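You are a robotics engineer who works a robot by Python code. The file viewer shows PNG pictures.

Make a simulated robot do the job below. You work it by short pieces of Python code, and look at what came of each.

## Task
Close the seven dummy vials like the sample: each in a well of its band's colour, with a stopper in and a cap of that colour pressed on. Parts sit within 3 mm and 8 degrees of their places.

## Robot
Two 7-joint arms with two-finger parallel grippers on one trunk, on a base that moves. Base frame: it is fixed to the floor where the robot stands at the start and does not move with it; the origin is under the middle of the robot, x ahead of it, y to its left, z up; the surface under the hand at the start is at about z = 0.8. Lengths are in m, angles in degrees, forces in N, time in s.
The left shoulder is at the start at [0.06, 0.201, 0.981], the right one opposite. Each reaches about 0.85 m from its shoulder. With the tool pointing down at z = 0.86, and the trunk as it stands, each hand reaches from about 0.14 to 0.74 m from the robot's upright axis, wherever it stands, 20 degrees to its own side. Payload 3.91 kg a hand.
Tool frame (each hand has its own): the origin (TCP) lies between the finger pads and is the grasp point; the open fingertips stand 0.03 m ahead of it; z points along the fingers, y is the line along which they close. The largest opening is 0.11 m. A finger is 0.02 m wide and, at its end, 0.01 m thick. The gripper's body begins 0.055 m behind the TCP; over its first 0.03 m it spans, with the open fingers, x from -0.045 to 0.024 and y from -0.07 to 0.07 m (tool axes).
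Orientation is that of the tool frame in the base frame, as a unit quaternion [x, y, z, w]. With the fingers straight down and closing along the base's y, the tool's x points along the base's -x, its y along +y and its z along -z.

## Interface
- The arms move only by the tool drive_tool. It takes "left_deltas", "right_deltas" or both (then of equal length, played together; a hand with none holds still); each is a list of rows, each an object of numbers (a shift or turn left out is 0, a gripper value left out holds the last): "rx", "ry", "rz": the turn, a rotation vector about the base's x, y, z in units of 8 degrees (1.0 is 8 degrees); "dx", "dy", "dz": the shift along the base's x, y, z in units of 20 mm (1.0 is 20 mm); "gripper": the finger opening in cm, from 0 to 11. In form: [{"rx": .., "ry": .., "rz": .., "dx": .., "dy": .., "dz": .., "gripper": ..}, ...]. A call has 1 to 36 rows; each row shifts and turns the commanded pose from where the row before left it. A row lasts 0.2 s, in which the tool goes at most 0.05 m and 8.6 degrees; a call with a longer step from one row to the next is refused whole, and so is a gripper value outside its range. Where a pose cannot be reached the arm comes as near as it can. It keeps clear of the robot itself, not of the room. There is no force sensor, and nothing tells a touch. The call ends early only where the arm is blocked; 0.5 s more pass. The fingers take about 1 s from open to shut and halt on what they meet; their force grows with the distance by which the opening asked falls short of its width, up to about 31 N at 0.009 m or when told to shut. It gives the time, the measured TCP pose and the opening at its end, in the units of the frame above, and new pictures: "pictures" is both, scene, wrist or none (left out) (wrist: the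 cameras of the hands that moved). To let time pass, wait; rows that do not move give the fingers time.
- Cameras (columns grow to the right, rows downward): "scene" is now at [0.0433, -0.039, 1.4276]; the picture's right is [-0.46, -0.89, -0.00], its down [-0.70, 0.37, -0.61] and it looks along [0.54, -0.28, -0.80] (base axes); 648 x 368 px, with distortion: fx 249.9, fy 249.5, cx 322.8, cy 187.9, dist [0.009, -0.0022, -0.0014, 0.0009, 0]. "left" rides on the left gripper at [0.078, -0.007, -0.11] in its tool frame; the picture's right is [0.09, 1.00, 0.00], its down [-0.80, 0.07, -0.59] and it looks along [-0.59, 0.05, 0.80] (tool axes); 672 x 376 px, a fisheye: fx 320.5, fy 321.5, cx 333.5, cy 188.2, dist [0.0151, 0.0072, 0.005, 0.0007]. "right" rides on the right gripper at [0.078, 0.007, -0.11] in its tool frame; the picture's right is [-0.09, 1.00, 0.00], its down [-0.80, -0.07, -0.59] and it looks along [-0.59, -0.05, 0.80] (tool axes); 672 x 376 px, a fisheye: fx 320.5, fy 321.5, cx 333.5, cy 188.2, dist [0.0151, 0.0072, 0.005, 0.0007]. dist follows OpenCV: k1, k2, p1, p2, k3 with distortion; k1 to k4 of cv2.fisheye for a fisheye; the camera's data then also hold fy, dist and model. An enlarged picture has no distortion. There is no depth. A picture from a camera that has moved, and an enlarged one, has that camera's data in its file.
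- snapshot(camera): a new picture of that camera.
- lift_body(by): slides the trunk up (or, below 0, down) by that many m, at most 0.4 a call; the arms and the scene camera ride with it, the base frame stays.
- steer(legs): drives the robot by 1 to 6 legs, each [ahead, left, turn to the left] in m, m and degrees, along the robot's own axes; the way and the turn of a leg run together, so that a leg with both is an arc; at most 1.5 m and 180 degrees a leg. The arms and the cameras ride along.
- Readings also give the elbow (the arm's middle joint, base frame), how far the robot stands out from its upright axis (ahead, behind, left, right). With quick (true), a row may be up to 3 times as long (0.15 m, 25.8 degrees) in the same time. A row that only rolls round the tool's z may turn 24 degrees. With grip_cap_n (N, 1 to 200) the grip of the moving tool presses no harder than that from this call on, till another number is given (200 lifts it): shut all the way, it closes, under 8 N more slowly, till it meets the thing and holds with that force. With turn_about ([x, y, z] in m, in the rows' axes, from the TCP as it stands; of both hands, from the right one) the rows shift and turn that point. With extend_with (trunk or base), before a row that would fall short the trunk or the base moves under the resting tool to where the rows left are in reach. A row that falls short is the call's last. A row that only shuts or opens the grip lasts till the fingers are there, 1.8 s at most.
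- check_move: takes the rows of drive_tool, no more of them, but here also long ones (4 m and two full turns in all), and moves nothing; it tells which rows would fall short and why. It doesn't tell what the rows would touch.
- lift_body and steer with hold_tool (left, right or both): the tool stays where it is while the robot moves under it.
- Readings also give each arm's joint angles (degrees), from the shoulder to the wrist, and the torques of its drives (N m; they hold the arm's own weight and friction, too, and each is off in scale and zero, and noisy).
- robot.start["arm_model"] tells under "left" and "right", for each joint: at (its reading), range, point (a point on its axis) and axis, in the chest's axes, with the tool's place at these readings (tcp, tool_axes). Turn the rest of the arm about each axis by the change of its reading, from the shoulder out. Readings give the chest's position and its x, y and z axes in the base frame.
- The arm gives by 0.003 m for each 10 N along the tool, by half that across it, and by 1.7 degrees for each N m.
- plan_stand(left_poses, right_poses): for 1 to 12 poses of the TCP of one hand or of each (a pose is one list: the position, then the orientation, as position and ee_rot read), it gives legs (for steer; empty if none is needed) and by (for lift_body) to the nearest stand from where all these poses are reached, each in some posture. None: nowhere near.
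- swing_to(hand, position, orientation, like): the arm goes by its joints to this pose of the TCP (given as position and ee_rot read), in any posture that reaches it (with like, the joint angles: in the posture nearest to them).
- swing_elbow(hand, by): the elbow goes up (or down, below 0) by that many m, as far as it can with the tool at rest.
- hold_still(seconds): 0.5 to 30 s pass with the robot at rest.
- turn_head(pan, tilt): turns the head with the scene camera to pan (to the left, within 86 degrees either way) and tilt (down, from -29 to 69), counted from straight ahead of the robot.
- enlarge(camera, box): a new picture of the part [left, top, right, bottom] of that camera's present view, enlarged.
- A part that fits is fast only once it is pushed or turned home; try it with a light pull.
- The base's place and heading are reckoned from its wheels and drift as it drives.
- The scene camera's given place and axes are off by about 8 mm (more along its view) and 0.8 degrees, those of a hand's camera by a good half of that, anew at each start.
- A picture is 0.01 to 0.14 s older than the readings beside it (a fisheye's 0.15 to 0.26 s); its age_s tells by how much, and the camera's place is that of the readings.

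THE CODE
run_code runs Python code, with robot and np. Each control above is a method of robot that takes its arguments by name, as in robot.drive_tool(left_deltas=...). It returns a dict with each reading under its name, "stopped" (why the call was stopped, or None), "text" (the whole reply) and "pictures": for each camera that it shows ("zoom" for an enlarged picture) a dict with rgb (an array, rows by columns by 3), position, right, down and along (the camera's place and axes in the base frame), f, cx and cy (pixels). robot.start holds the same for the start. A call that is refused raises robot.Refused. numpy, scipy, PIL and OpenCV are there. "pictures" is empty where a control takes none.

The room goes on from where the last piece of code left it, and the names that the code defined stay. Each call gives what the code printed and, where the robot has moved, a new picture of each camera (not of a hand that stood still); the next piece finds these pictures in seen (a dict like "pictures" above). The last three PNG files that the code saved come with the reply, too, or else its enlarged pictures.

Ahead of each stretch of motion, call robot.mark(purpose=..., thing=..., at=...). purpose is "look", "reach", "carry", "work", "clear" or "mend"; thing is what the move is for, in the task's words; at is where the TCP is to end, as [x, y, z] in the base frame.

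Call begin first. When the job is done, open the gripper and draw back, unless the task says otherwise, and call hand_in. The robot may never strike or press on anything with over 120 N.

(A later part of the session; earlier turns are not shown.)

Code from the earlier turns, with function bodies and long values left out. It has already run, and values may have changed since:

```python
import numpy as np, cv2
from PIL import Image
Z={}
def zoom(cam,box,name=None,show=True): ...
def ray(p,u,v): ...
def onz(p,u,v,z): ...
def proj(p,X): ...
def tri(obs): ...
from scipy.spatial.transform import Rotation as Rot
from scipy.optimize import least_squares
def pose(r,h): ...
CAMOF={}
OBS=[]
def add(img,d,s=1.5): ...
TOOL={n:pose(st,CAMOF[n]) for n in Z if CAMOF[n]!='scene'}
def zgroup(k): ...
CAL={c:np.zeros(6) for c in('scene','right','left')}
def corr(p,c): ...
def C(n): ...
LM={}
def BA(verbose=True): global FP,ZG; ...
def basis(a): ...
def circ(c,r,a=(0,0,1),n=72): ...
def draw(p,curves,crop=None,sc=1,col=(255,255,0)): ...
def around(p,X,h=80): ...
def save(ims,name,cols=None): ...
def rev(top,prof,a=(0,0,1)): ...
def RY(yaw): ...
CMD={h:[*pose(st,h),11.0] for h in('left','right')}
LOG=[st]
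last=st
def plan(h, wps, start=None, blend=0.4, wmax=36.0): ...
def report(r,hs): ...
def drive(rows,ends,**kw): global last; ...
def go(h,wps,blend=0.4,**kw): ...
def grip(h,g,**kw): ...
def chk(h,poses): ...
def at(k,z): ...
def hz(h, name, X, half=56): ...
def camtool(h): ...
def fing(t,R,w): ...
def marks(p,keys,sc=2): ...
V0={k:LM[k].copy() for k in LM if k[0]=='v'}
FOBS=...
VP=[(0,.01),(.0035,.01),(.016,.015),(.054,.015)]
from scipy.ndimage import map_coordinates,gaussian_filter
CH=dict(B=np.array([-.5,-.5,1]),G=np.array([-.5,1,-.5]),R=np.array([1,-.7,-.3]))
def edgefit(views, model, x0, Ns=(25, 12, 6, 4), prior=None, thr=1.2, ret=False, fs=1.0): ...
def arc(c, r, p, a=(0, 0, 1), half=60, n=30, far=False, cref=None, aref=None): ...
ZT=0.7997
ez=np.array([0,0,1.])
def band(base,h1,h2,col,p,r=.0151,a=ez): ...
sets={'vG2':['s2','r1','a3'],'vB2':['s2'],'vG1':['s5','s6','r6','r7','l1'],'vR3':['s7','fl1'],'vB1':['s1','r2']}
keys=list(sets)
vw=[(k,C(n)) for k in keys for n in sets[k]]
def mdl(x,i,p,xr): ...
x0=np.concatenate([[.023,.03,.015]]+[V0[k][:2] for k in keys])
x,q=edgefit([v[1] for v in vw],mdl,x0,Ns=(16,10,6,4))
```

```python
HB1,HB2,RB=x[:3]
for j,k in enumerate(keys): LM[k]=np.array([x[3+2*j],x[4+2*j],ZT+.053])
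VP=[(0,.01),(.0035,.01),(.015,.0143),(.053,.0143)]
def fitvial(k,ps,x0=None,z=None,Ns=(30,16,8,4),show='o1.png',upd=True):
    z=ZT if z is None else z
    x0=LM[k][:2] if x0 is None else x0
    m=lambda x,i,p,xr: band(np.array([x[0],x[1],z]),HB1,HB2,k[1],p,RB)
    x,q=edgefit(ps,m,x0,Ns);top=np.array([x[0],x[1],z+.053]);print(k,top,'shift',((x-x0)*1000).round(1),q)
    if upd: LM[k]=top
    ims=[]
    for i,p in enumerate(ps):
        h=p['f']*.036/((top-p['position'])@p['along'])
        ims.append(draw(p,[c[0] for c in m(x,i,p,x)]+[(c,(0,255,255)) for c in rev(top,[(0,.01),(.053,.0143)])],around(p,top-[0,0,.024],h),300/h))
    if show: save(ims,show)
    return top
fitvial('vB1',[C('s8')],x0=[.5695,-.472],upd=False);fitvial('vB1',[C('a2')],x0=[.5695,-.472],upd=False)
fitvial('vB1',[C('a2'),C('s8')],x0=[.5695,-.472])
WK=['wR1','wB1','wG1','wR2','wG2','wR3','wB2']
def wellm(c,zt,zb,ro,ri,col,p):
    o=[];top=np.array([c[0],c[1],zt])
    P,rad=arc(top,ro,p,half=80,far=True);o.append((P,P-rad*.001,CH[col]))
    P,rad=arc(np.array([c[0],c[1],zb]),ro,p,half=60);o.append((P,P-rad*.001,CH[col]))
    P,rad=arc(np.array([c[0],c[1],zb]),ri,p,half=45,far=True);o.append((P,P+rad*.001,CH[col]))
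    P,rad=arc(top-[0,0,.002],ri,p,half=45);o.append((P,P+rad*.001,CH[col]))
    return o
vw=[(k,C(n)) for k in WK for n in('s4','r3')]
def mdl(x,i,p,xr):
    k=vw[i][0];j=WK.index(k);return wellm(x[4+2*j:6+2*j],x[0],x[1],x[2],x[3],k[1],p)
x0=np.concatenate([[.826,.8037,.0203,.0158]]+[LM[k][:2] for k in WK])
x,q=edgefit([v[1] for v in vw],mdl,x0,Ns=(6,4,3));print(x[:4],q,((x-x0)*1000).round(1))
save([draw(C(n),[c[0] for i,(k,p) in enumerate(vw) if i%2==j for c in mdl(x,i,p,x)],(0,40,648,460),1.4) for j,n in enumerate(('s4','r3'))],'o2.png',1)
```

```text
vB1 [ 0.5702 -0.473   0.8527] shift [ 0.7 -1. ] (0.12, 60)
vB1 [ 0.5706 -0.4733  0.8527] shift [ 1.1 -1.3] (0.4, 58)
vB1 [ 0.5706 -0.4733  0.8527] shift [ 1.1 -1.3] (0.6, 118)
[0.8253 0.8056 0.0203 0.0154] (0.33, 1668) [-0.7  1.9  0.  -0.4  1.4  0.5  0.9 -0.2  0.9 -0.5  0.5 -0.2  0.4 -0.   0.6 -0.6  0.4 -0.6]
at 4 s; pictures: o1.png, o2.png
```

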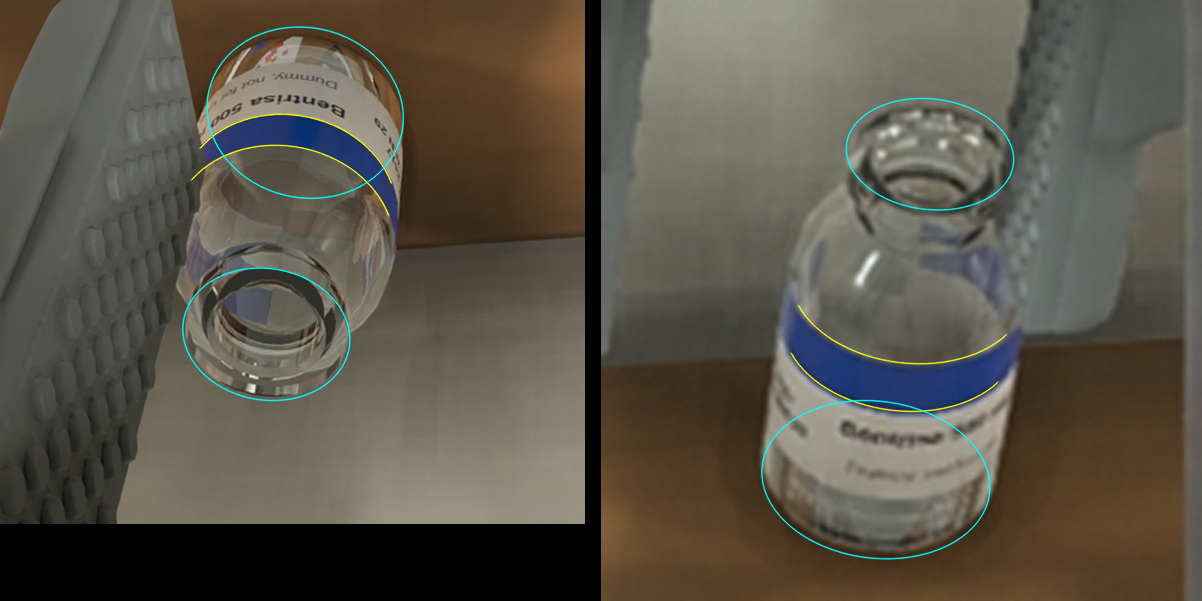

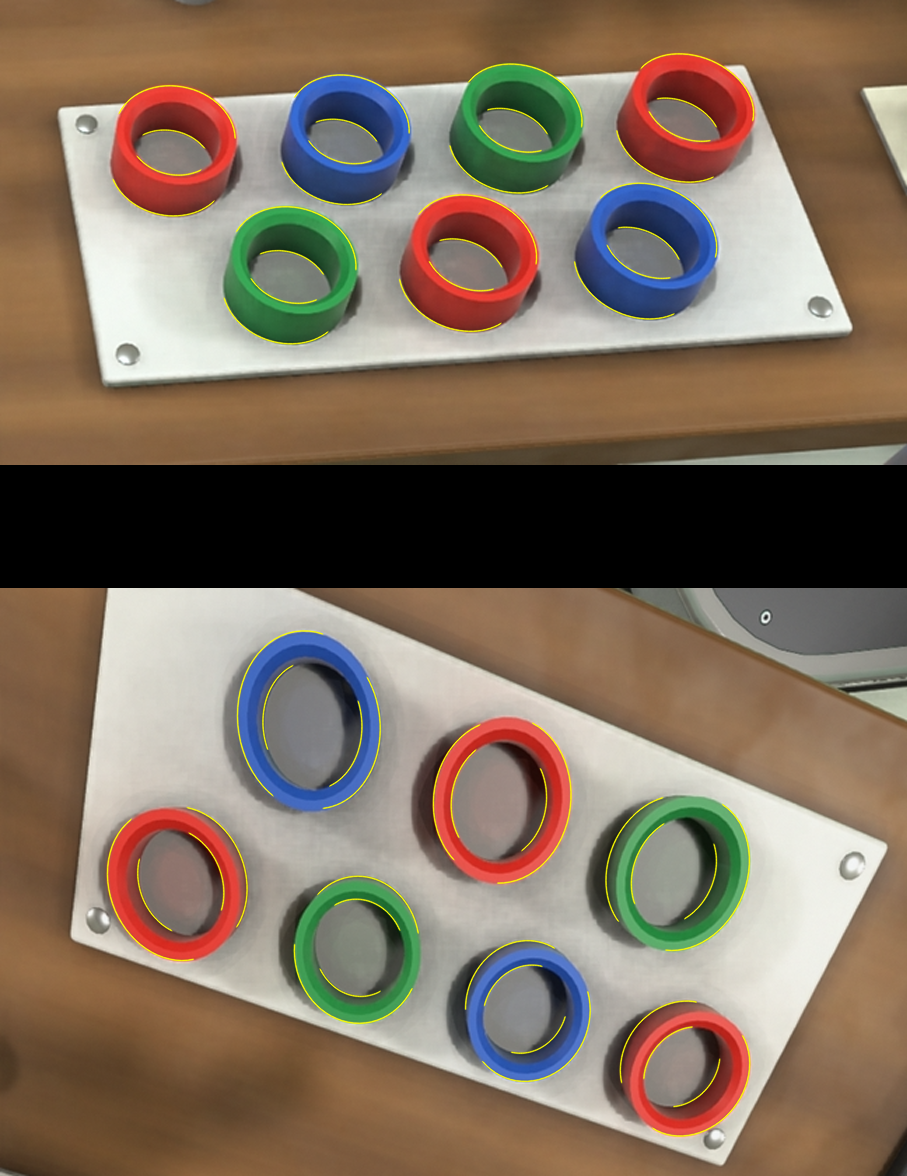

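```python
WZ=x[:4].copy()
for j,k in enumerate(WK): LM['W'+k[1:]]=np.array([x[4+2*j],x[5+2*j],.825])
NOM={}
for h,s in(('right',1),('left',-1)):
    rt=np.array([-0.0881*s,0.9961,-0.0024*s]) if h=='right' else np.array([0.0890,0.9960,0.0020]);al=np.array([-0.591,-0.0505*s,0.805]);al/=np.linalg.norm(al);rt-=al*(rt@al);rt/=np.linalg.norm(rt)
    NOM[h]=(np.array([.078,.007*s,-.110]),np.stack([rt,np.cross(al,rt),al],1))
def toolfrom(p,h):
    M=np.stack([p['right'],p['down'],p['along']],1);U,_,Vt=np.linalg.svd(M);R=U@Vt@NOM[h][1].T
    return p['position']-R@NOM[h][0],R
def snap(h):
    if h not in hz.c or hz.c[h][0]!=len(LOG): hz.c[h]=(len(LOG),robot.snapshot(camera=h)['pictures'][h])
    return hz.c[h][1]
CT=[]
def now(h,verbose=True):
    t,R=toolfrom(snap(h),h);t2,R2=pose(last,h)
    CT.append((h,R.T@(t2-t),Rot.from_matrix(R.T@R2).as_rotvec()))
    if verbose: print('cam-tcp',t,'vs cmd',((t-CMD[h][0])*1000).round(1),np.degrees(Rot.from_matrix(R@CMD[h][1].T).as_rotvec()).round(2),'reading-cam',((t2-t)*1000).round(1),np.degrees(Rot.from_matrix(R2@R.T).as_rotvec()).round(2))
    return t,R
def sync(h):
    t,R=now(h);CMD[h][0]=t;CMD[h][1]=R;return t,R
sync('right')
robot.mark(purpose='reach',thing='blue vial',at=at('vB1',.854).tolist())
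r=go('right',[(at('vB1',.900),RY(-23),4.6,.10)])
now('right')
fitvial('vB1',[hz('right','b1',at('vB1',.83),60)])
```

```text
cam-tcp [ 0.5369 -0.4307  0.9059] vs cmd [-2.3  0.6  0.9] [-0.2   0.08  0.07] reading-cam [0.1 0.1 0.1] [-0.02 -0.03 -0.02]
right t=5.0 pos [ 0.5671 -0.4666  0.8995] err mm [-3.5  6.7 -0.5] rot err [-0.57 -1.05  0.16] w 0.0457 q [7.5, 47.2, -33.9, 52.7, 7.1, 73.9, -8.3] tau [-3.06, -19.13, -2.77, -11.68, -0.62, -3.47, 0.04]
cam-tcp [ 0.5682 -0.4674  0.8998] vs cmd [-2.4  5.9 -0.2] [-0.66 -1.    0.22] reading-cam [-1.1  0.8 -0.3] [ 0.09 -0.05 -0.06]
vB1 [ 0.5734 -0.4731  0.8527] shift [2.8 0.2] (0.25, 60)
at 5 s; pictures: scene, right, o1.png
```

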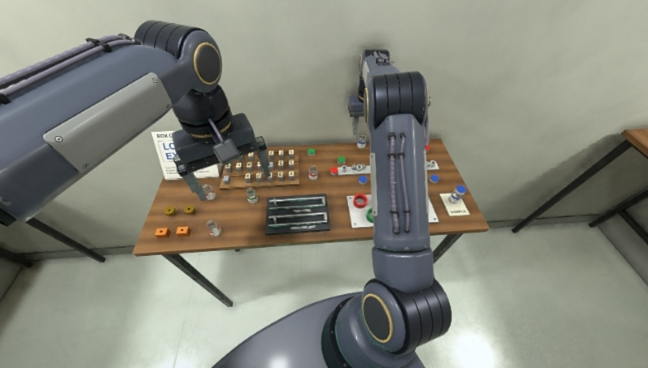

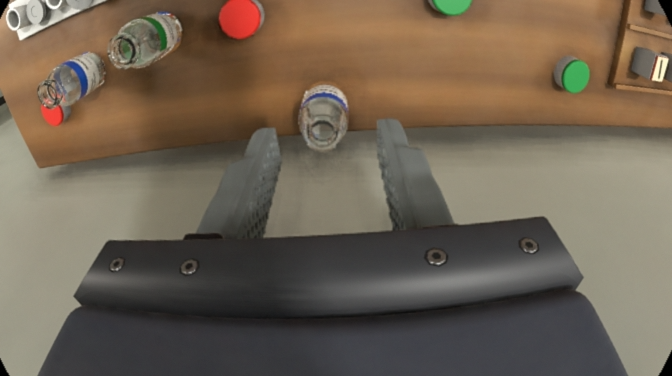

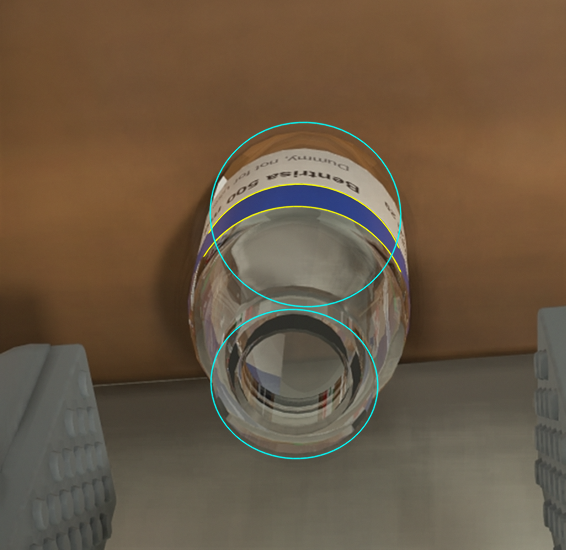

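```python
print(last['text'])
p=zoom('scene',[300,30,460,170],'s9');CAMOF['s9']='scene'
p=zoom('left',[0,100,260,376],'l4');CAMOF['l4']='left'
print(snap('right')['position'], robot.snapshot(camera='scene')['pictures']['scene']['position'])
pr=corr(snap('right'),CAL['right'])
un=np.array([.9196,-.3928,0]);uu=np.array([-.3928,-.9196,0])
for u,v in((40,167),(290,135),(500,125),(650,126)): X=onz(pr,u,v,ZT);print(X,X@un,X@uu)
print(LM['vB1']@un,CMD['right'][0]@un)
```

```text
time: 5.0
left_position: [0.3748, -0.025, 1.0856]
left_ee_rot: [0.001, 1.0, 0.0, 0.0]
left_width: 0.1099
left_joint angles: [-47.0, 26.6, -2.1, 80.1, -13.1, 87.8, 47.1]
left_joint torques: [-2.75, -9.82, 1.7, -7.42, 0.07, 0.03, -0.08]
left_elbow: [0.1646, 0.2006, 1.3042]
right_position: [0.5671, -0.4666, 0.8995]
right_ee_rot: [0.198, 0.98, -0.003, 0.01]
right_width: 0.0457
right_joint angles: [7.5, 47.2, -33.9, 52.7, 7.1, 73.9, -8.3]
right_joint torques: [-3.06, -19.13, -2.77, -11.68, -0.62, -3.47, 0.04]
right_elbow: [0.3051, -0.3114, 1.1881]
right joints allow a turn about the tool's z of: [190.0, -180.0]
trunk travel left (down, up): [-0.425, 0.165]
robot x, y, heading: [-0.0025, -0.0006, -0.0]
stands out: [0.617, 0.287, 0.3, 0.528]
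chest position: [-0.0011, 0.0009, 0.9798]
chest axes: [[1.0, 0.0, -0.0001], [0.0, 1.0, -0.0007], [0.0001, 0.0007, 1.0]]
head pan, tilt: [-27.7, 52.6]
[ 0.4971 -0.4295  1.0081] [ 0.0415 -0.0364  1.4277]
[ 0.4779 -0.7567  0.7997] 0.7367591135165802 0.5081333066311179
[ 0.5851 -0.5081  0.7997] 0.7376682043017906 0.23737962002792587
[ 0.6472 -0.3637  0.7997] 0.737983503182652 0.08024474878261802
[ 0.7166 -0.1983  0.7997] 0.7368924769727412 -0.09914688656615189
0.7131354286580525 0.7106273422905196
at 5 s; pictures: 045_zoom.png, 046_zoom.png
```

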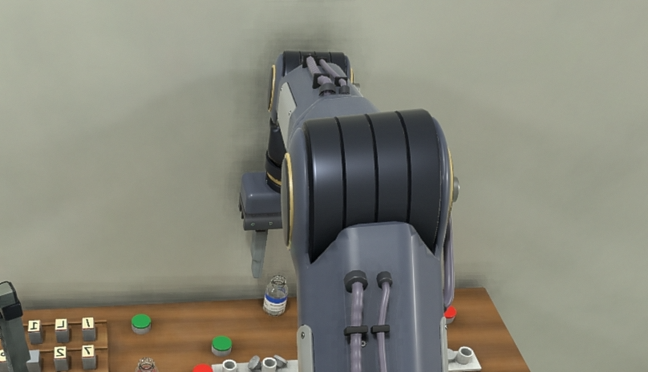

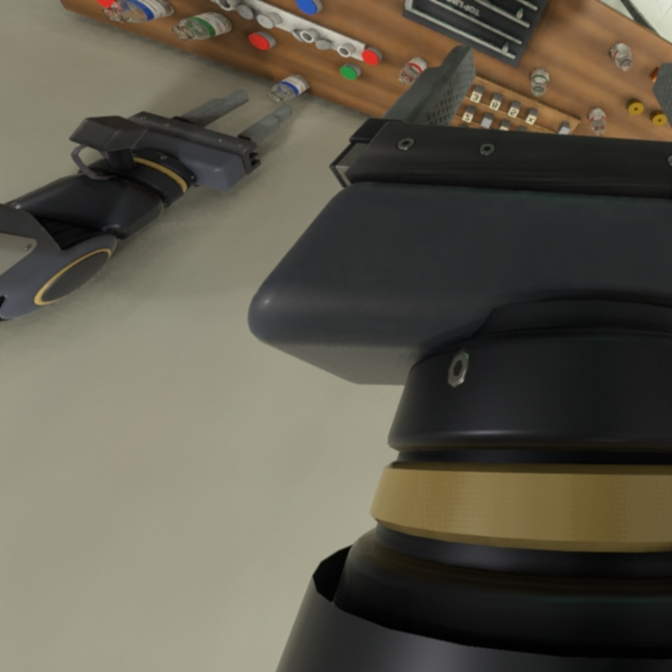

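```python
def tilt(R,dirxy,ang):
    # lean the top of the tool toward dirxy by ang degrees
    d=np.array([dirxy[0],dirxy[1],0.]);d/=np.linalg.norm(d)
    return Rot.from_rotvec(np.cross(ez,d)*np.radians(ang)).as_matrix()@R
def tcp(tip,R): return np.array(tip)-R[:,2]*.03
LM['vB1']=np.array([.5706,-.4733,.8527])
R1=tilt(RY(-23.1),-un,15)
robot.mark(purpose='mend',thing='blue vial',at=tcp(at('vB1',.868),R1).tolist())
r=go('right',[(tcp(at('vB1',.868),R1),R1,4.6,.05)])
now('right')
print(last['chest position'],last['robot x, y, heading'])
fitvial('vB1',[hz('right','b2',at('vB1',.83),60)])
```

```text
right t=6.1 pos [ 0.564  -0.4696  0.8962] err mm [ 0.5  0.7 -0.8] rot err [ 0.24 -0.19 -0.14] w 0.0457 q [2.3, 38.6, -36.1, 71.3, 8.0, 50.5, -10.1] tau [-4.52, -15.07, -0.11, -6.06, 0.14, -0.33, 0.0]
cam-tcp [ 0.5638 -0.471   0.8964] vs cmd [ 0.4 -0.8 -0.5] [ 0.05 -0.21 -0.01] reading-cam [ 0.2  1.4 -0.2] [ 0.19  0.02 -0.13]
[0.0017, -0.0019, 0.981] [-0.002, -0.001, -0.0]
vB1 [ 0.5715 -0.4742  0.8527] shift [ 0.9 -0.9] (0.21, 60)
at 6 s; pictures: scene, right, o1.png
```

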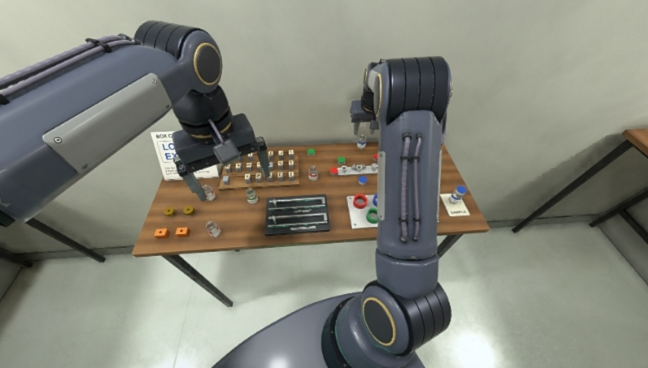

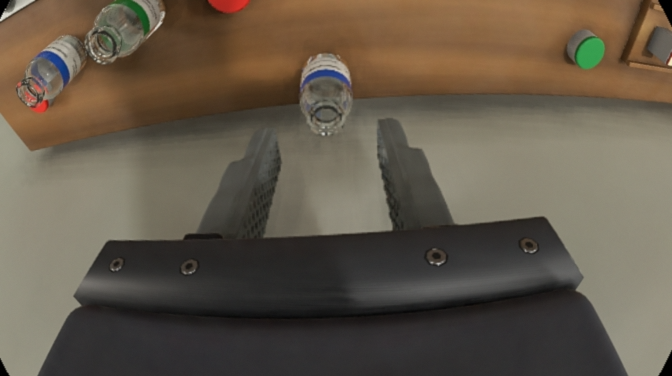

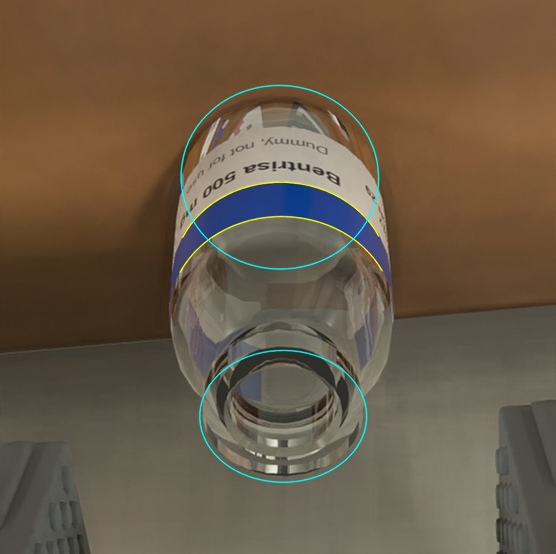

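```python
def rel(h,X):
    # world point measured with the present hand picture -> commanded coordinates
    t,R=toolfrom(snap(h),h);return np.array(X)+(CMD[h][0]-t)
v=rel('right',LM['vB1'])
tip=np.array([v[0],v[1],.8265])+un*.0015
robot.mark(purpose='reach',thing='blue vial',at=tcp(tip,R1).tolist())
r=go('right',[(tcp(tip,R1),R1,4.6,.06)])
r=grip('right',0,grip_cap_n=15)
t,R=now('right')
vv=fitvial('vB1',[hz('right','b3',at('vB1',.835),70)],upd=False)
print('vial rel cmd tip',(rel('right',vv)-tip)*1000)
```

```text
right t=7.6 pos [ 0.5659 -0.4695  0.8554] err mm [ 0.5  1.4 -0.1] rot err [ 0.36 -0.09 -0.02] w 0.0457 q [4.7, 41.9, -34.4, 73.1, 9.3, 45.2, -11.1] tau [-4.77, -15.37, -0.34, -5.58, 0.13, -0.38, 0.02]
right t=9.0 pos [ 0.5667 -0.471   0.8559] err mm [ 1.3 -0.1  0.4] rot err [ 0.51 -0.01 -0.12] w 0.0276 q [5.0, 42.1, -34.2, 72.6, 9.4, 45.8, -11.2] tau [-4.94, -14.73, -0.48, -5.97, 0.05, -0.24, 0.1]
cam-tcp [ 0.5663 -0.4716  0.8552] vs cmd [ 0.9 -0.6 -0.3] [ 0.38  0.01 -0.03] reading-cam [0.4 0.6 0.7] [ 0.13 -0.02 -0.08]
vB1 [ 0.5723 -0.4733  0.8527] shift [0.8 0.9] (0.51, 59)
vial rel cmd tip [-1.104   1.2967 26.4653]
at 9 s; pictures: scene, right, o1.png
```

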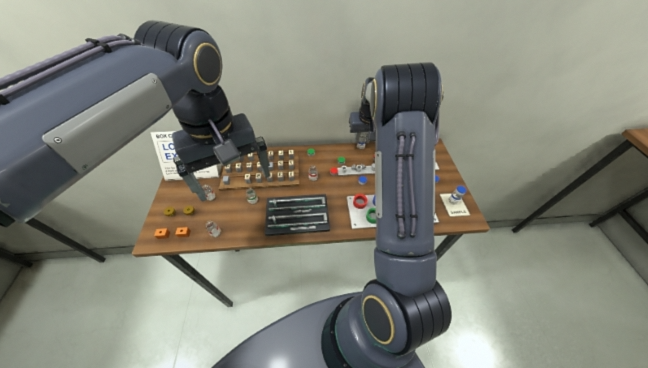

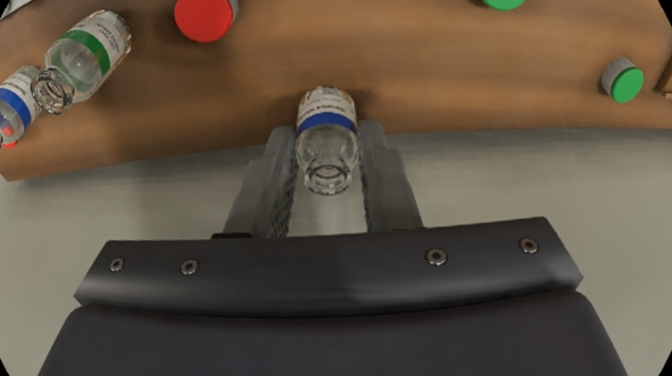

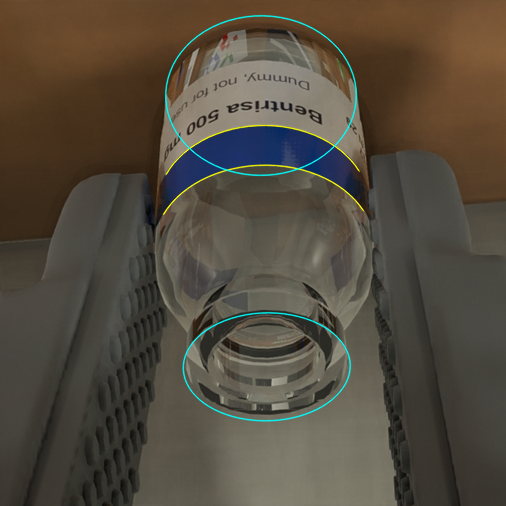

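```python
HELD={}
def hold(h,X,a=ez):
    t,R=toolfrom(snap(h),h);HELD[h]=(R.T@(np.array(X)-t),R.T@a);print('held',HELD[h][0]*1000,HELD[h][1])
def tcp_for(h,X,R): return np.array(X)-R@HELD[h][0]
hold('right',vv-[0,0,.053])
c0=CMD['right'][0]
W=at('WB1',.833)
robot.mark(purpose='carry',thing='blue vial',at=tcp_for('right',at('WB1',.805),R1).tolist())
r=go('right',[(c0+[-.004,.002,.05],R1,None,.12),(tcp_for('right',W+[0,0,.02],R1),R1,None,.2),(tcp_for('right',W,R1),R1,None,.06)])
t,R=now('right')
def fitwell(k,p,show='o2.png',x0=None,extra=[]):
    def m(x,i,p,xr):
        o=[];top=np.array([x[0],x[1],WZ[0]]);col=k[1]
        P,rad=arc(np.array([x[0],x[1],WZ[1]]),WZ[2],p,half=75);o.append((P,P-rad*.001,CH[col]))
        P,rad=arc(top,WZ[2],p,half=85);o.append((P,P-rad*.001,None))
        return o
    x0=LM[k][:2] if x0 is None else x0
    x,q=edgefit([p],m,x0,(14,8,4));top=np.array([x[0],x[1],WZ[0]]);print(k,top,'shift',((x-x0)*1000).round(1),q)
    if show: save(draw(p,[c[0] for c in m(x,0,p,x)]+[(circ(top,WZ[2]),(0,255,255)),(circ(top-[0,0,.0025],WZ[3]),(0,255,255))]+extra,sc=1.3),show)
    return top
p=hz('right','c1',W,75)
base=t+R@HELD['right'][0]
vv=fitvial('vB1',[p],x0=base[:2],z=base[2],upd=False);ww=fitwell('WB1',p)
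print('well-vial',(ww-vv)*1000)
```

```text
held [ 8.1899  0.4364 55.2619] [-0.2562  0.0058 -0.9666]
right t=11.7 pos [ 0.3326 -0.3843  0.8896] err mm [0.4 1.9 1.1] rot err [ 0.4   0.01 -0.13] w 0.0276 q [-22.4, -0.5, -49.9, 125.7, -29.4, 33.3, 14.9] tau [-0.67, -1.51, 1.55, -4.49, 0.04, -0.37, -0.01]
cam-tcp [ 0.332  -0.3859  0.8888] vs cmd [-0.1  0.3  0.3] [ 0.37  0.04 -0.07] reading-cam [0.6 1.6 0.8] [ 0.03 -0.03 -0.06]
vB1 [ 0.338  -0.3877  0.8863] shift [-0.1 -0. ] (0.5, 59)
WB1 [ 0.3367 -0.3878  0.8253] shift [-1.5  0.5] (0.54, 60)
well-vial [ -1.2864  -0.1358 -60.996 ]
at 12 s; pictures: scene, right, o1.png, o2.png
```

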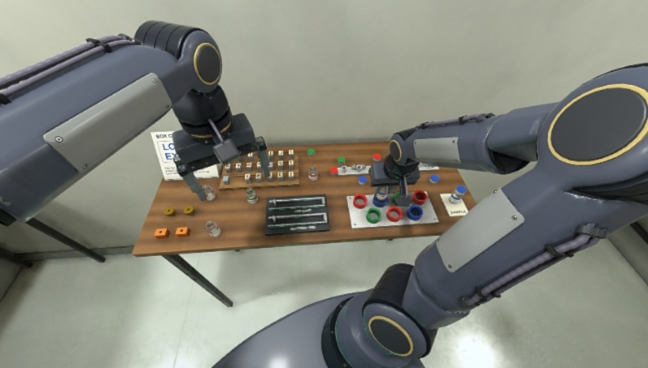

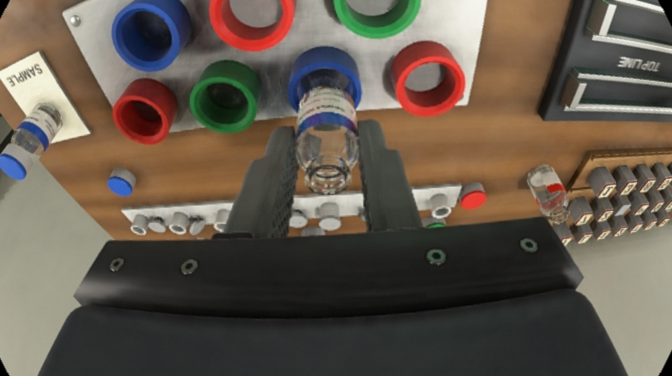

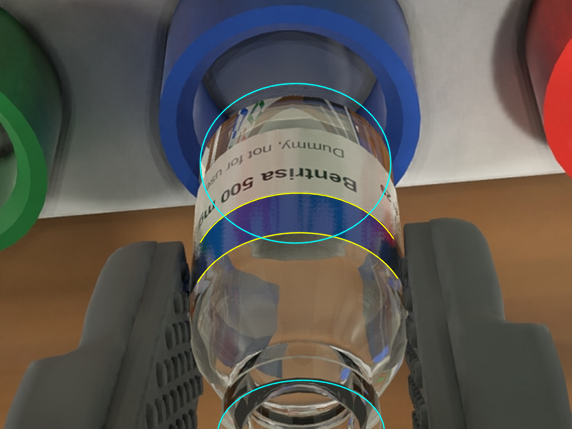

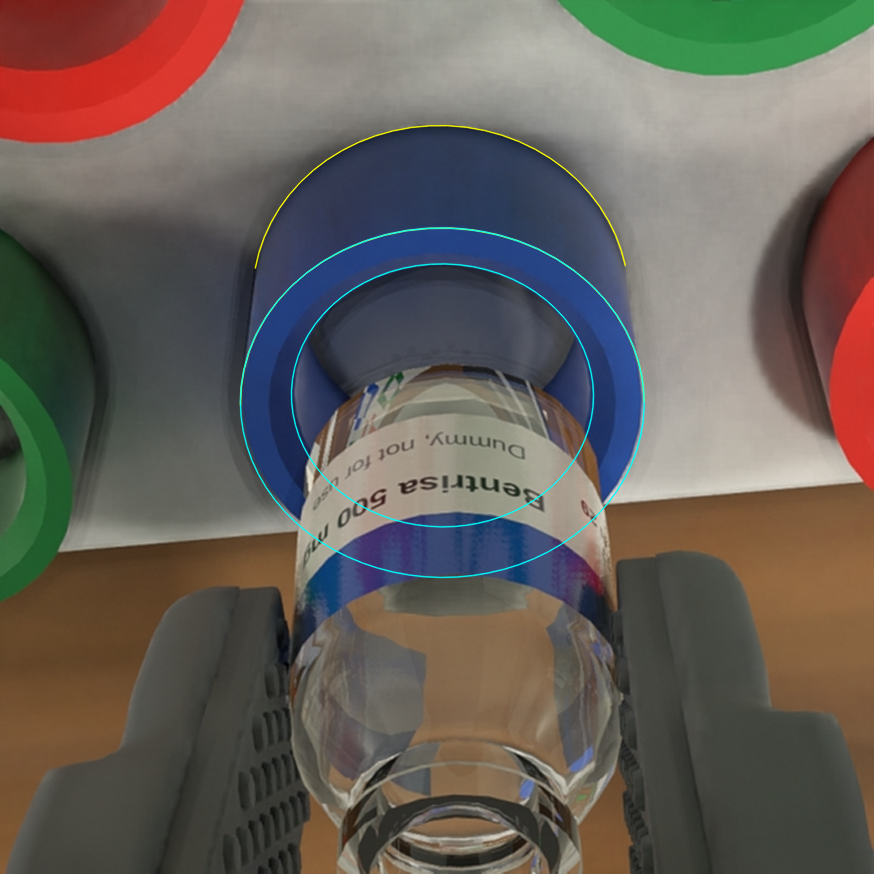

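```python
for n,b in dict(c2=[0,80,112,192],c3=[110,140,250,250],c4=[400,130,520,250]).items():
    zoom('right',b,n);CAMOF[n]='right';TOOL[n]=toolfrom(snap('right'),'right')
```

```text
at 12 s; pictures: 061_zoom.png, 062_zoom.png, 063_zoom.png
```

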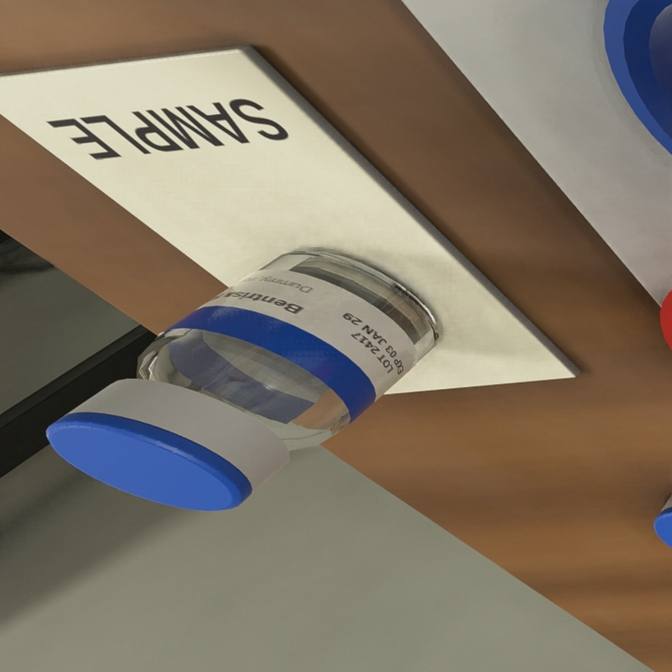

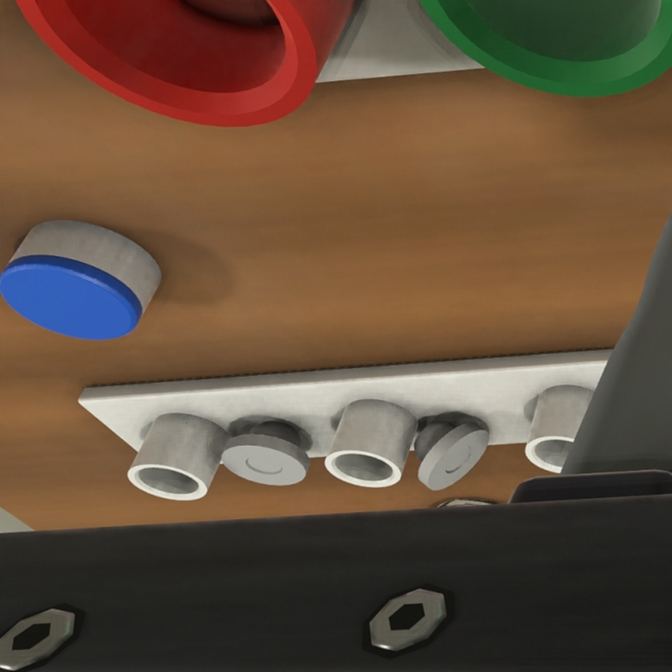

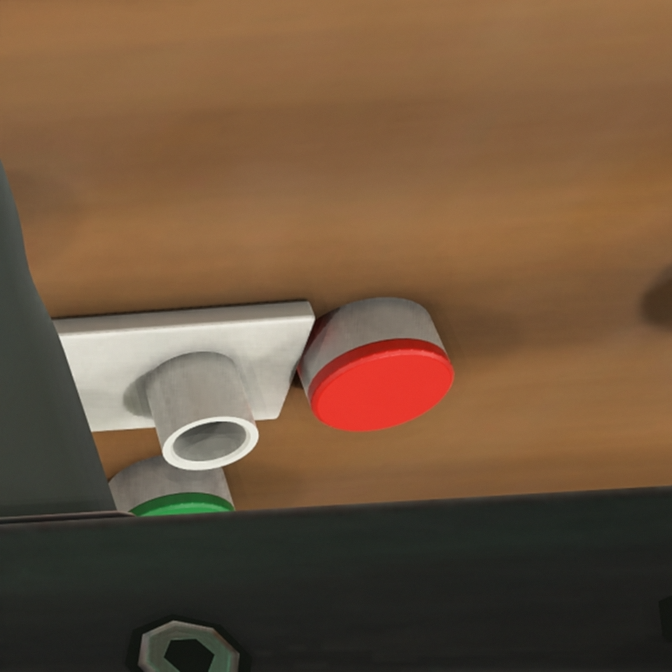

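```python
d=ww-vv;c0=CMD['right'][0]+[d[0]*.8,d[1]*.8,0]
dz=.8055-base[2]
r=go('right',[(c0+[0,0,-.003],R1,None,.03),(c0+[0,0,dz],R1,None,.04)])
t,R=now('right');print(t+R@HELD['right'][0])
p=hz('right','c5',W,75)
```

```text
right t=13.4 pos [ 0.3325 -0.386   0.8615] err mm [1.4 0.3 0.8] rot err [ 0.23 -0.18 -0.03] w 0.0276 q [-18.8, 5.6, -50.8, 127.9, -23.2, 24.6, 8.9] tau [-1.87, -3.48, 0.88, -3.67, -0.07, -0.26, 0.1]
cam-tcp [ 0.3329 -0.3871  0.8618] vs cmd [ 1.7 -0.8  1.1] [ 0.19 -0.21  0.01] reading-cam [-0.4  1.1 -0.3] [ 0.04  0.03 -0.04]
[ 0.3391 -0.389   0.8063]
at 13 s; pictures: scene, right, 066_zoom.png
```

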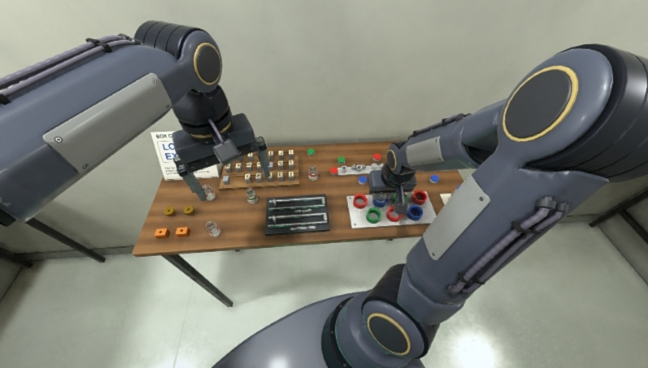

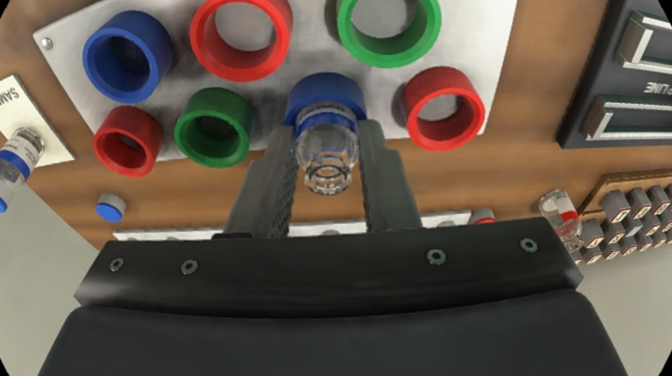

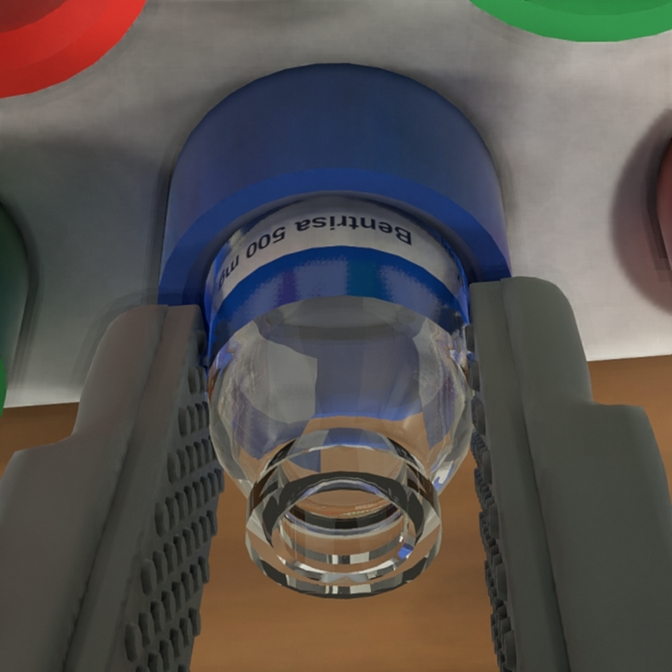

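```python
for n,b in dict(c6=[20,10,140,130],c7=[390,50,510,170]).items():
    zoom('right',b,n);CAMOF[n]='right';TOOL[n]=toolfrom(snap('right'),'right')
robot.mark(purpose='clear',thing='blue vial',at=(CMD['right'][0]+[0,0,.045]).tolist())
r=grip('right',4.4)
RV=RY(-23.1)
robot.mark(purpose='reach',thing='green vial',at=at('vG2',.854).tolist())
c0=CMD['right'][0]
r=go('right',[(c0+[0,0,.05],R1,None,.12),(at('vG2',.915),RV,4.4,.2),(at('vG2',.898),RV,None,.07)])
now('right')
fitvial('vG2',[hz('right','d1',at('vG2',.83),60)])
```

```text
right t=14.1 pos [ 0.3322 -0.3862  0.8616] err mm [1.1 0.1 0.9] rot err [ 0.35 -0.08  0.12] w 0.0437 q [-18.7, 5.5, -50.8, 127.9, -23.1, 24.7, 8.7] tau [-1.39, -3.26, 1.15, -4.05, 0.01, -0.29, 0.04]
right t=16.8 pos [ 0.4732 -0.5406  0.8996] err mm [1.1 1.6 1.6] rot err [ 0.2  -0.16 -0.08] w 0.0437 q [10.4, 39.3, -44.1, 65.5, 13.0, 69.6, -23.8] tau [-4.78, -15.46, -1.19, -5.56, -0.06, -0.08, 0.07]
cam-tcp [ 0.4726 -0.542   0.8982] vs cmd [0.5 0.2 0.2] [ 0.13 -0.   -0.1 ] reading-cam [0.6 1.4 1.4] [ 0.07 -0.15  0.02]
vG2 [ 0.4723 -0.5422  0.8527] shift [ 0.2 -0. ] (0.3, 60)
at 17 s; pictures: scene, right, o1.png
```

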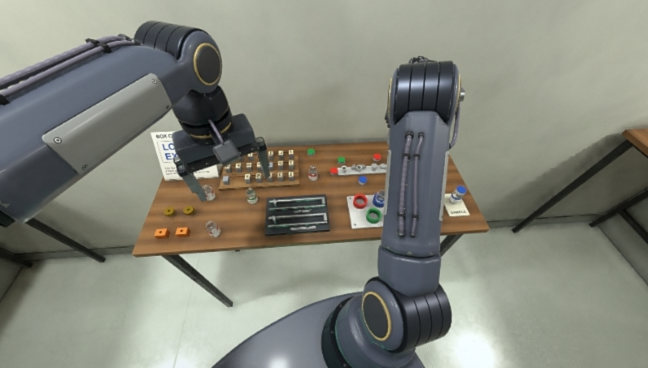

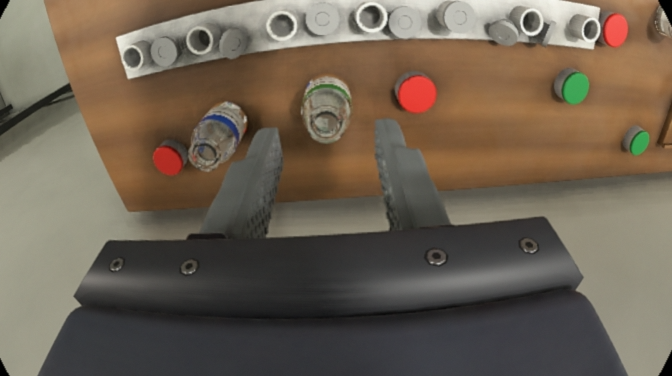

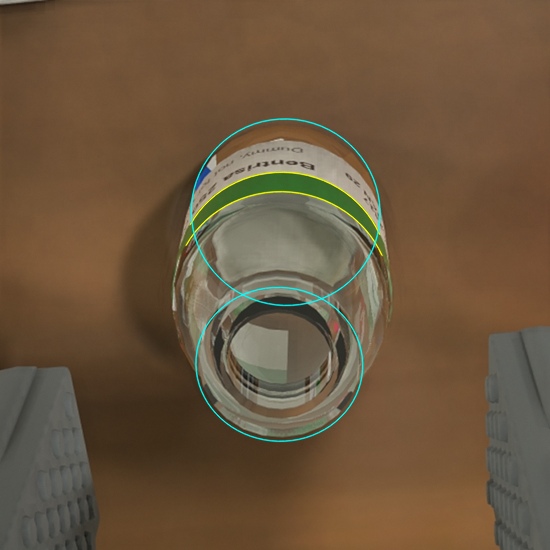

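```python
def zz(h,d):
    for n,b in d.items():
        zoom(h,b,n);CAMOF[n]=h
        if h!='scene':TOOL[n]=toolfrom(snap(h),h)
zz('right',dict(d2=[110,0,260,110],d3=[255,0,425,100],d4=[440,0,630,110]))
def pickvial(h,k,R,ztip=.8245):
    v=rel(h,LM[k]);tip=np.array([v[0],v[1],ztip])
    go(h,[(tcp(tip,R),R,None,.07)]);grip(h,0,grip_cap_n=15);now(h)
    vv=fitvial(k,[hz(h,k+'_g',at(k,.835),70)],upd=False,show='og.png');hold(h,vv-[0,0,.053])
pickvial('right','vG2',RV)
Image.fromarray(np.hstack([Z[n]['rgb'] for n in('d2','d3','d4')])).save('o1.png')
```

```text
right t=18.4 pos [ 0.4719 -0.5415  0.8531] err mm [ 0.1  0.8 -1.4] rot err [ 0.2  -0.16 -0.08] w 0.0437 q [12.6, 42.3, -42.4, 68.3, 14.3, 63.7, -24.8] tau [-4.95, -16.12, -1.37, -5.43, -0.02, -0.09, 0.01]
right t=19.7 pos [ 0.4722 -0.5425  0.855 ] err mm [ 0.4 -0.2  0.5] rot err [ 0.47  0.02 -0.08] w 0.0276 q [12.9, 42.5, -42.3, 67.7, 14.4, 64.3, -24.8] tau [-4.31, -15.05, -1.18, -5.63, 0.01, -0.03, 0.08]
cam-tcp [ 0.4713 -0.5439  0.855 ] vs cmd [-0.5 -1.6  0.5] [ 0.36  0.06 -0.14] reading-cam [0.9 1.4 0. ] [ 0.11 -0.04  0.06]
vG2 [ 0.4721 -0.5435  0.8527] shift [-0.2 -1.3] (0.46, 59)
held [-0.7252  0.426  55.297 ] [ 0.0034  0.0054 -1.    ]
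at 20 s; pictures: scene, right, og.png
```

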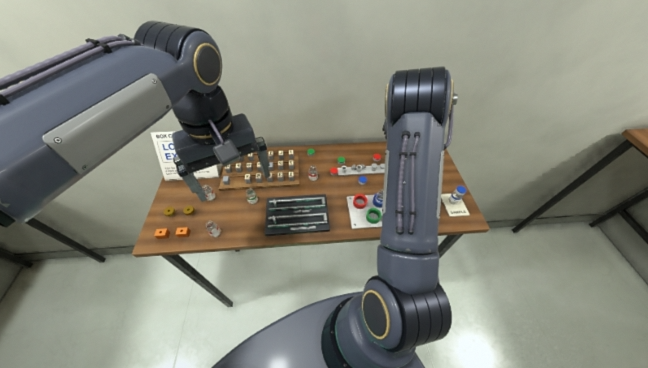

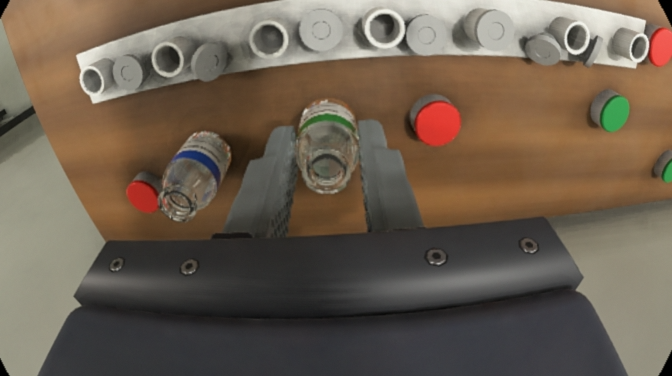

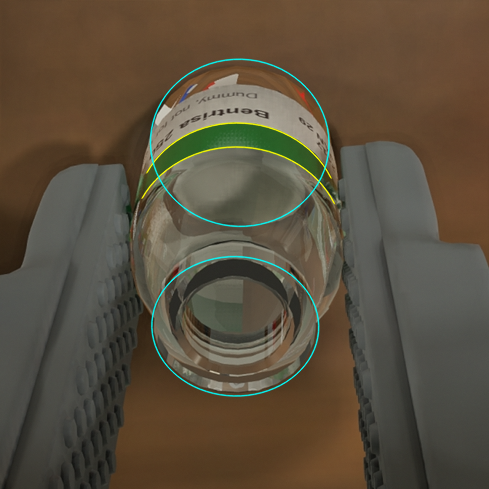

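```python
zz('right',dict(e2=[130,10,250,110],e3=[290,0,460,90],e4=[505,0,655,100]))
def carryvial(h,k,wk,R,zc=.85,via=[]):
    c0=CMD[h][0];W=at(wk,.833)
    robot.mark(purpose='carry',thing={'R':'red','G':'green','B':'blue'}[k[1]]+' vial',at=tcp_for(h,at(wk,.805),R).tolist())
    go(h,[(c0+[0,0,zc-ZT],None,None,.13)]+via+[(tcp_for(h,at(wk,zc+.003),R),R,None,.22),(tcp_for(h,W,R),R,None,.07)])
    t,Rm=now(h);p=hz(h,k+'_w',W,75);base=t+Rm@HELD[h][0]
    vv=fitvial(k,[p],x0=base[:2],z=base[2],upd=False,show=None)
    ww=fitwell(wk,p,extra=[(c[0],(255,0,255)) for c in band(vv-[0,0,.053],HB1,HB2,k[1],p,RB)])
    d=ww-vv;print('well-vial',d[:2]*1000,'vial vs held',(vv-base)[:2]*1000,'axis',Rm@HELD[h][1])
    return np.array([d[0],d[1],.8052-base[2]])
D=carryvial('right','vG2','WG1',RV)
```

```text
right t=22.1 pos [ 0.3158 -0.4435  0.889 ] err mm [1.9 0.2 0.7] rot err [ 0.49  0.13 -0.08] w 0.0276 q [-12.7, 11.1, -55.4, 111.1, -7.3, 49.7, -13.7] tau [-2.32, -5.2, 0.61, -4.51, -0.08, 0.05, 0.1]
cam-tcp [ 0.3143 -0.4431  0.889 ] vs cmd [0.4 0.6 0.7] [ 0.24  0.09 -0.07] reading-cam [ 1.5 -0.4 -0. ] [ 0.26  0.04 -0.01]
vG2 [ 0.315  -0.4427  0.8867] shift [-0.   0.1] (0.44, 56)
WG1 [ 0.3143 -0.4439  0.8253] shift [-0.4 -0.3] (0.16, 60)
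well-vial [-0.6531 -1.2263] vial vs held [-0.047   0.0645] axis [0.0006 0.0022 1.    ]
at 22 s; pictures: scene, right, o2.png
```

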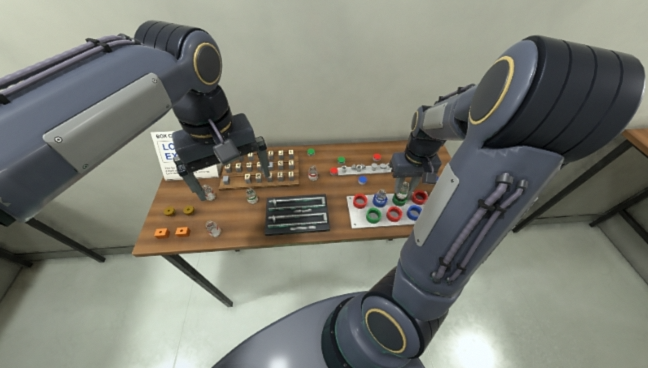

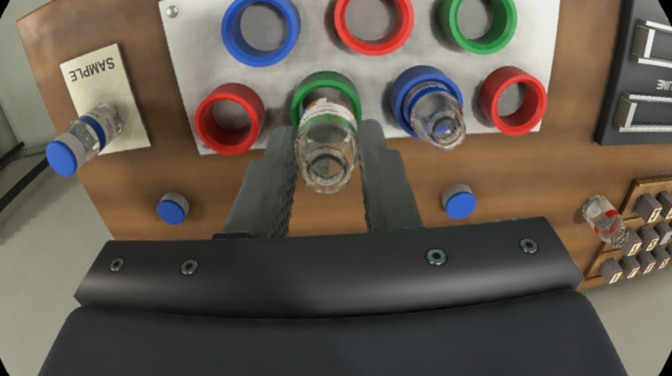

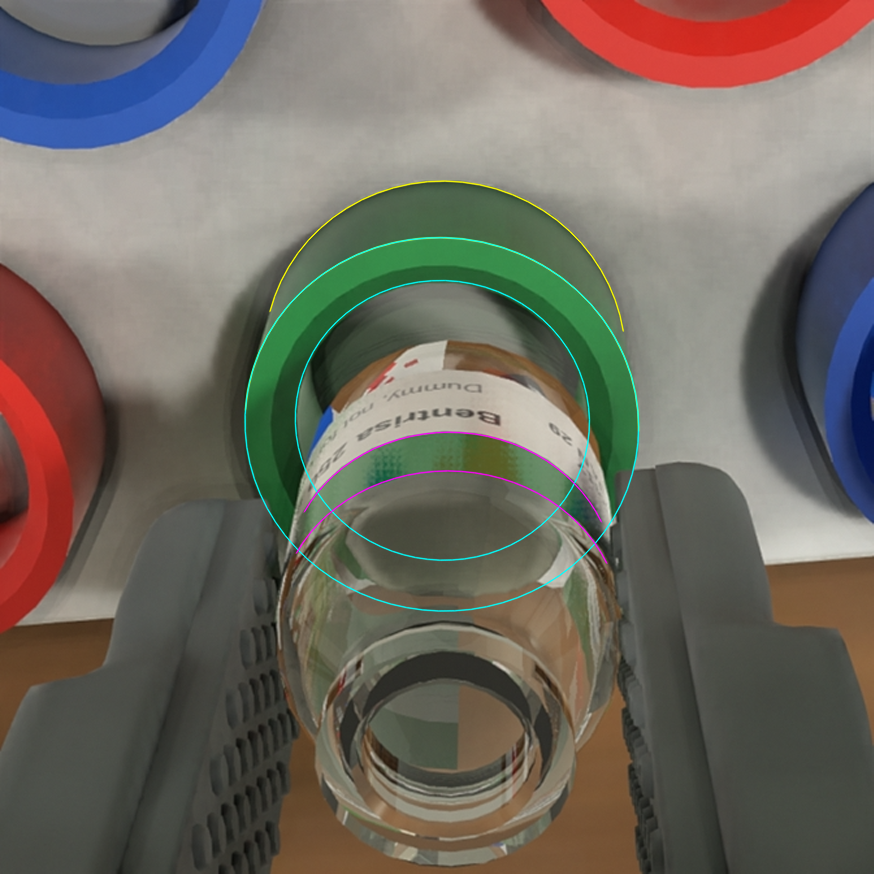

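```python
zz('right',dict(f1=[30,80,140,190],f2=[380,50,490,160]))
COL={'R':'red','G':'green','B':'blue'}
def setvial(h,D,k):
    c0=CMD[h][0]+[D[0]*.8,D[1]*.8,0]
    go(h,[(c0+[0,0,-.003],None,None,.03),(c0+[0,0,D[2]],None,None,.045)])
    t,R=now(h);b=t+R@HELD[h][0];print('base',b)
    assert b[2]<.8085
    robot.mark(purpose='clear',thing=COL[k[1]]+' vial',at=(CMD[h][0]+[0,0,.05]).tolist())
    grip(h,4.4)
def tovial(h,k,R,via=[]):
    robot.mark(purpose='reach',thing=COL[k[1]]+' vial',at=at(k,.854).tolist())
    c0=CMD[h][0]
    go(h,[(c0+[0,0,.055],None,None,.13)]+via+[(at(k,.915),R,4.4,.22),(at(k,.898),R,None,.08)]);now(h)
    fitvial(k,[hz(h,k+'_h',at(k,.83),60)])
setvial('right',D,'vG2');tovial('right','vB2',RV)
```

```text
right t=23.6 pos [ 0.3136 -0.4441  0.8607] err mm [0.2 0.5 0.9] rot err [ 0.47  0.02 -0.08] w 0.0276 q [-7.7, 15.5, -53.3, 112.7, -2.7, 44.2, -18.1] tau [-2.29, -6.1, -0.05, -3.57, -0.11, 0.01, 0.07]
cam-tcp [ 0.3147 -0.4438  0.8607] vs cmd [1.3 0.8 1. ] [ 0.32  0.05 -0.09] reading-cam [-1.1 -0.3 -0. ] [ 0.15 -0.03  0.01]
base [ 0.3155 -0.4434  0.8054]
right t=24.1 pos [ 0.3145 -0.4439  0.8597] err mm [ 1.1  0.7 -0.1] rot err [ 0.49  0.13 -0.08] w 0.0441 q [-7.5, 15.7, -53.1, 112.7, -2.5, 44.1, -18.4] tau [-1.67, -5.74, 0.26, -4.17, 0.04, -0.01, 0.04]
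right t=26.7 pos [ 0.4534 -0.6108  0.8992] err mm [0.2 1.2 1.2] rot err [ 0.61  0.11 -0.08] w 0.0441 q [21.9, 43.4, -43.6, 53.2, 17.0, 76.1, -31.0] tau [-4.78, -17.52, -1.38, -5.76, -0.03, -0.06, 0.03]
cam-tcp [ 0.4538 -0.6119  0.8972] vs cmd [ 0.6  0.1 -0.8] [ 0.4   0.13 -0.09] reading-cam [-0.4  1.1  2. ] [ 0.21 -0.02  0.01]
vB2 [ 0.4546 -0.6124  0.8527] shift [ 1.4 -0.4] (0.16, 60)
at 27 s; pictures: scene, right, o1.png
```

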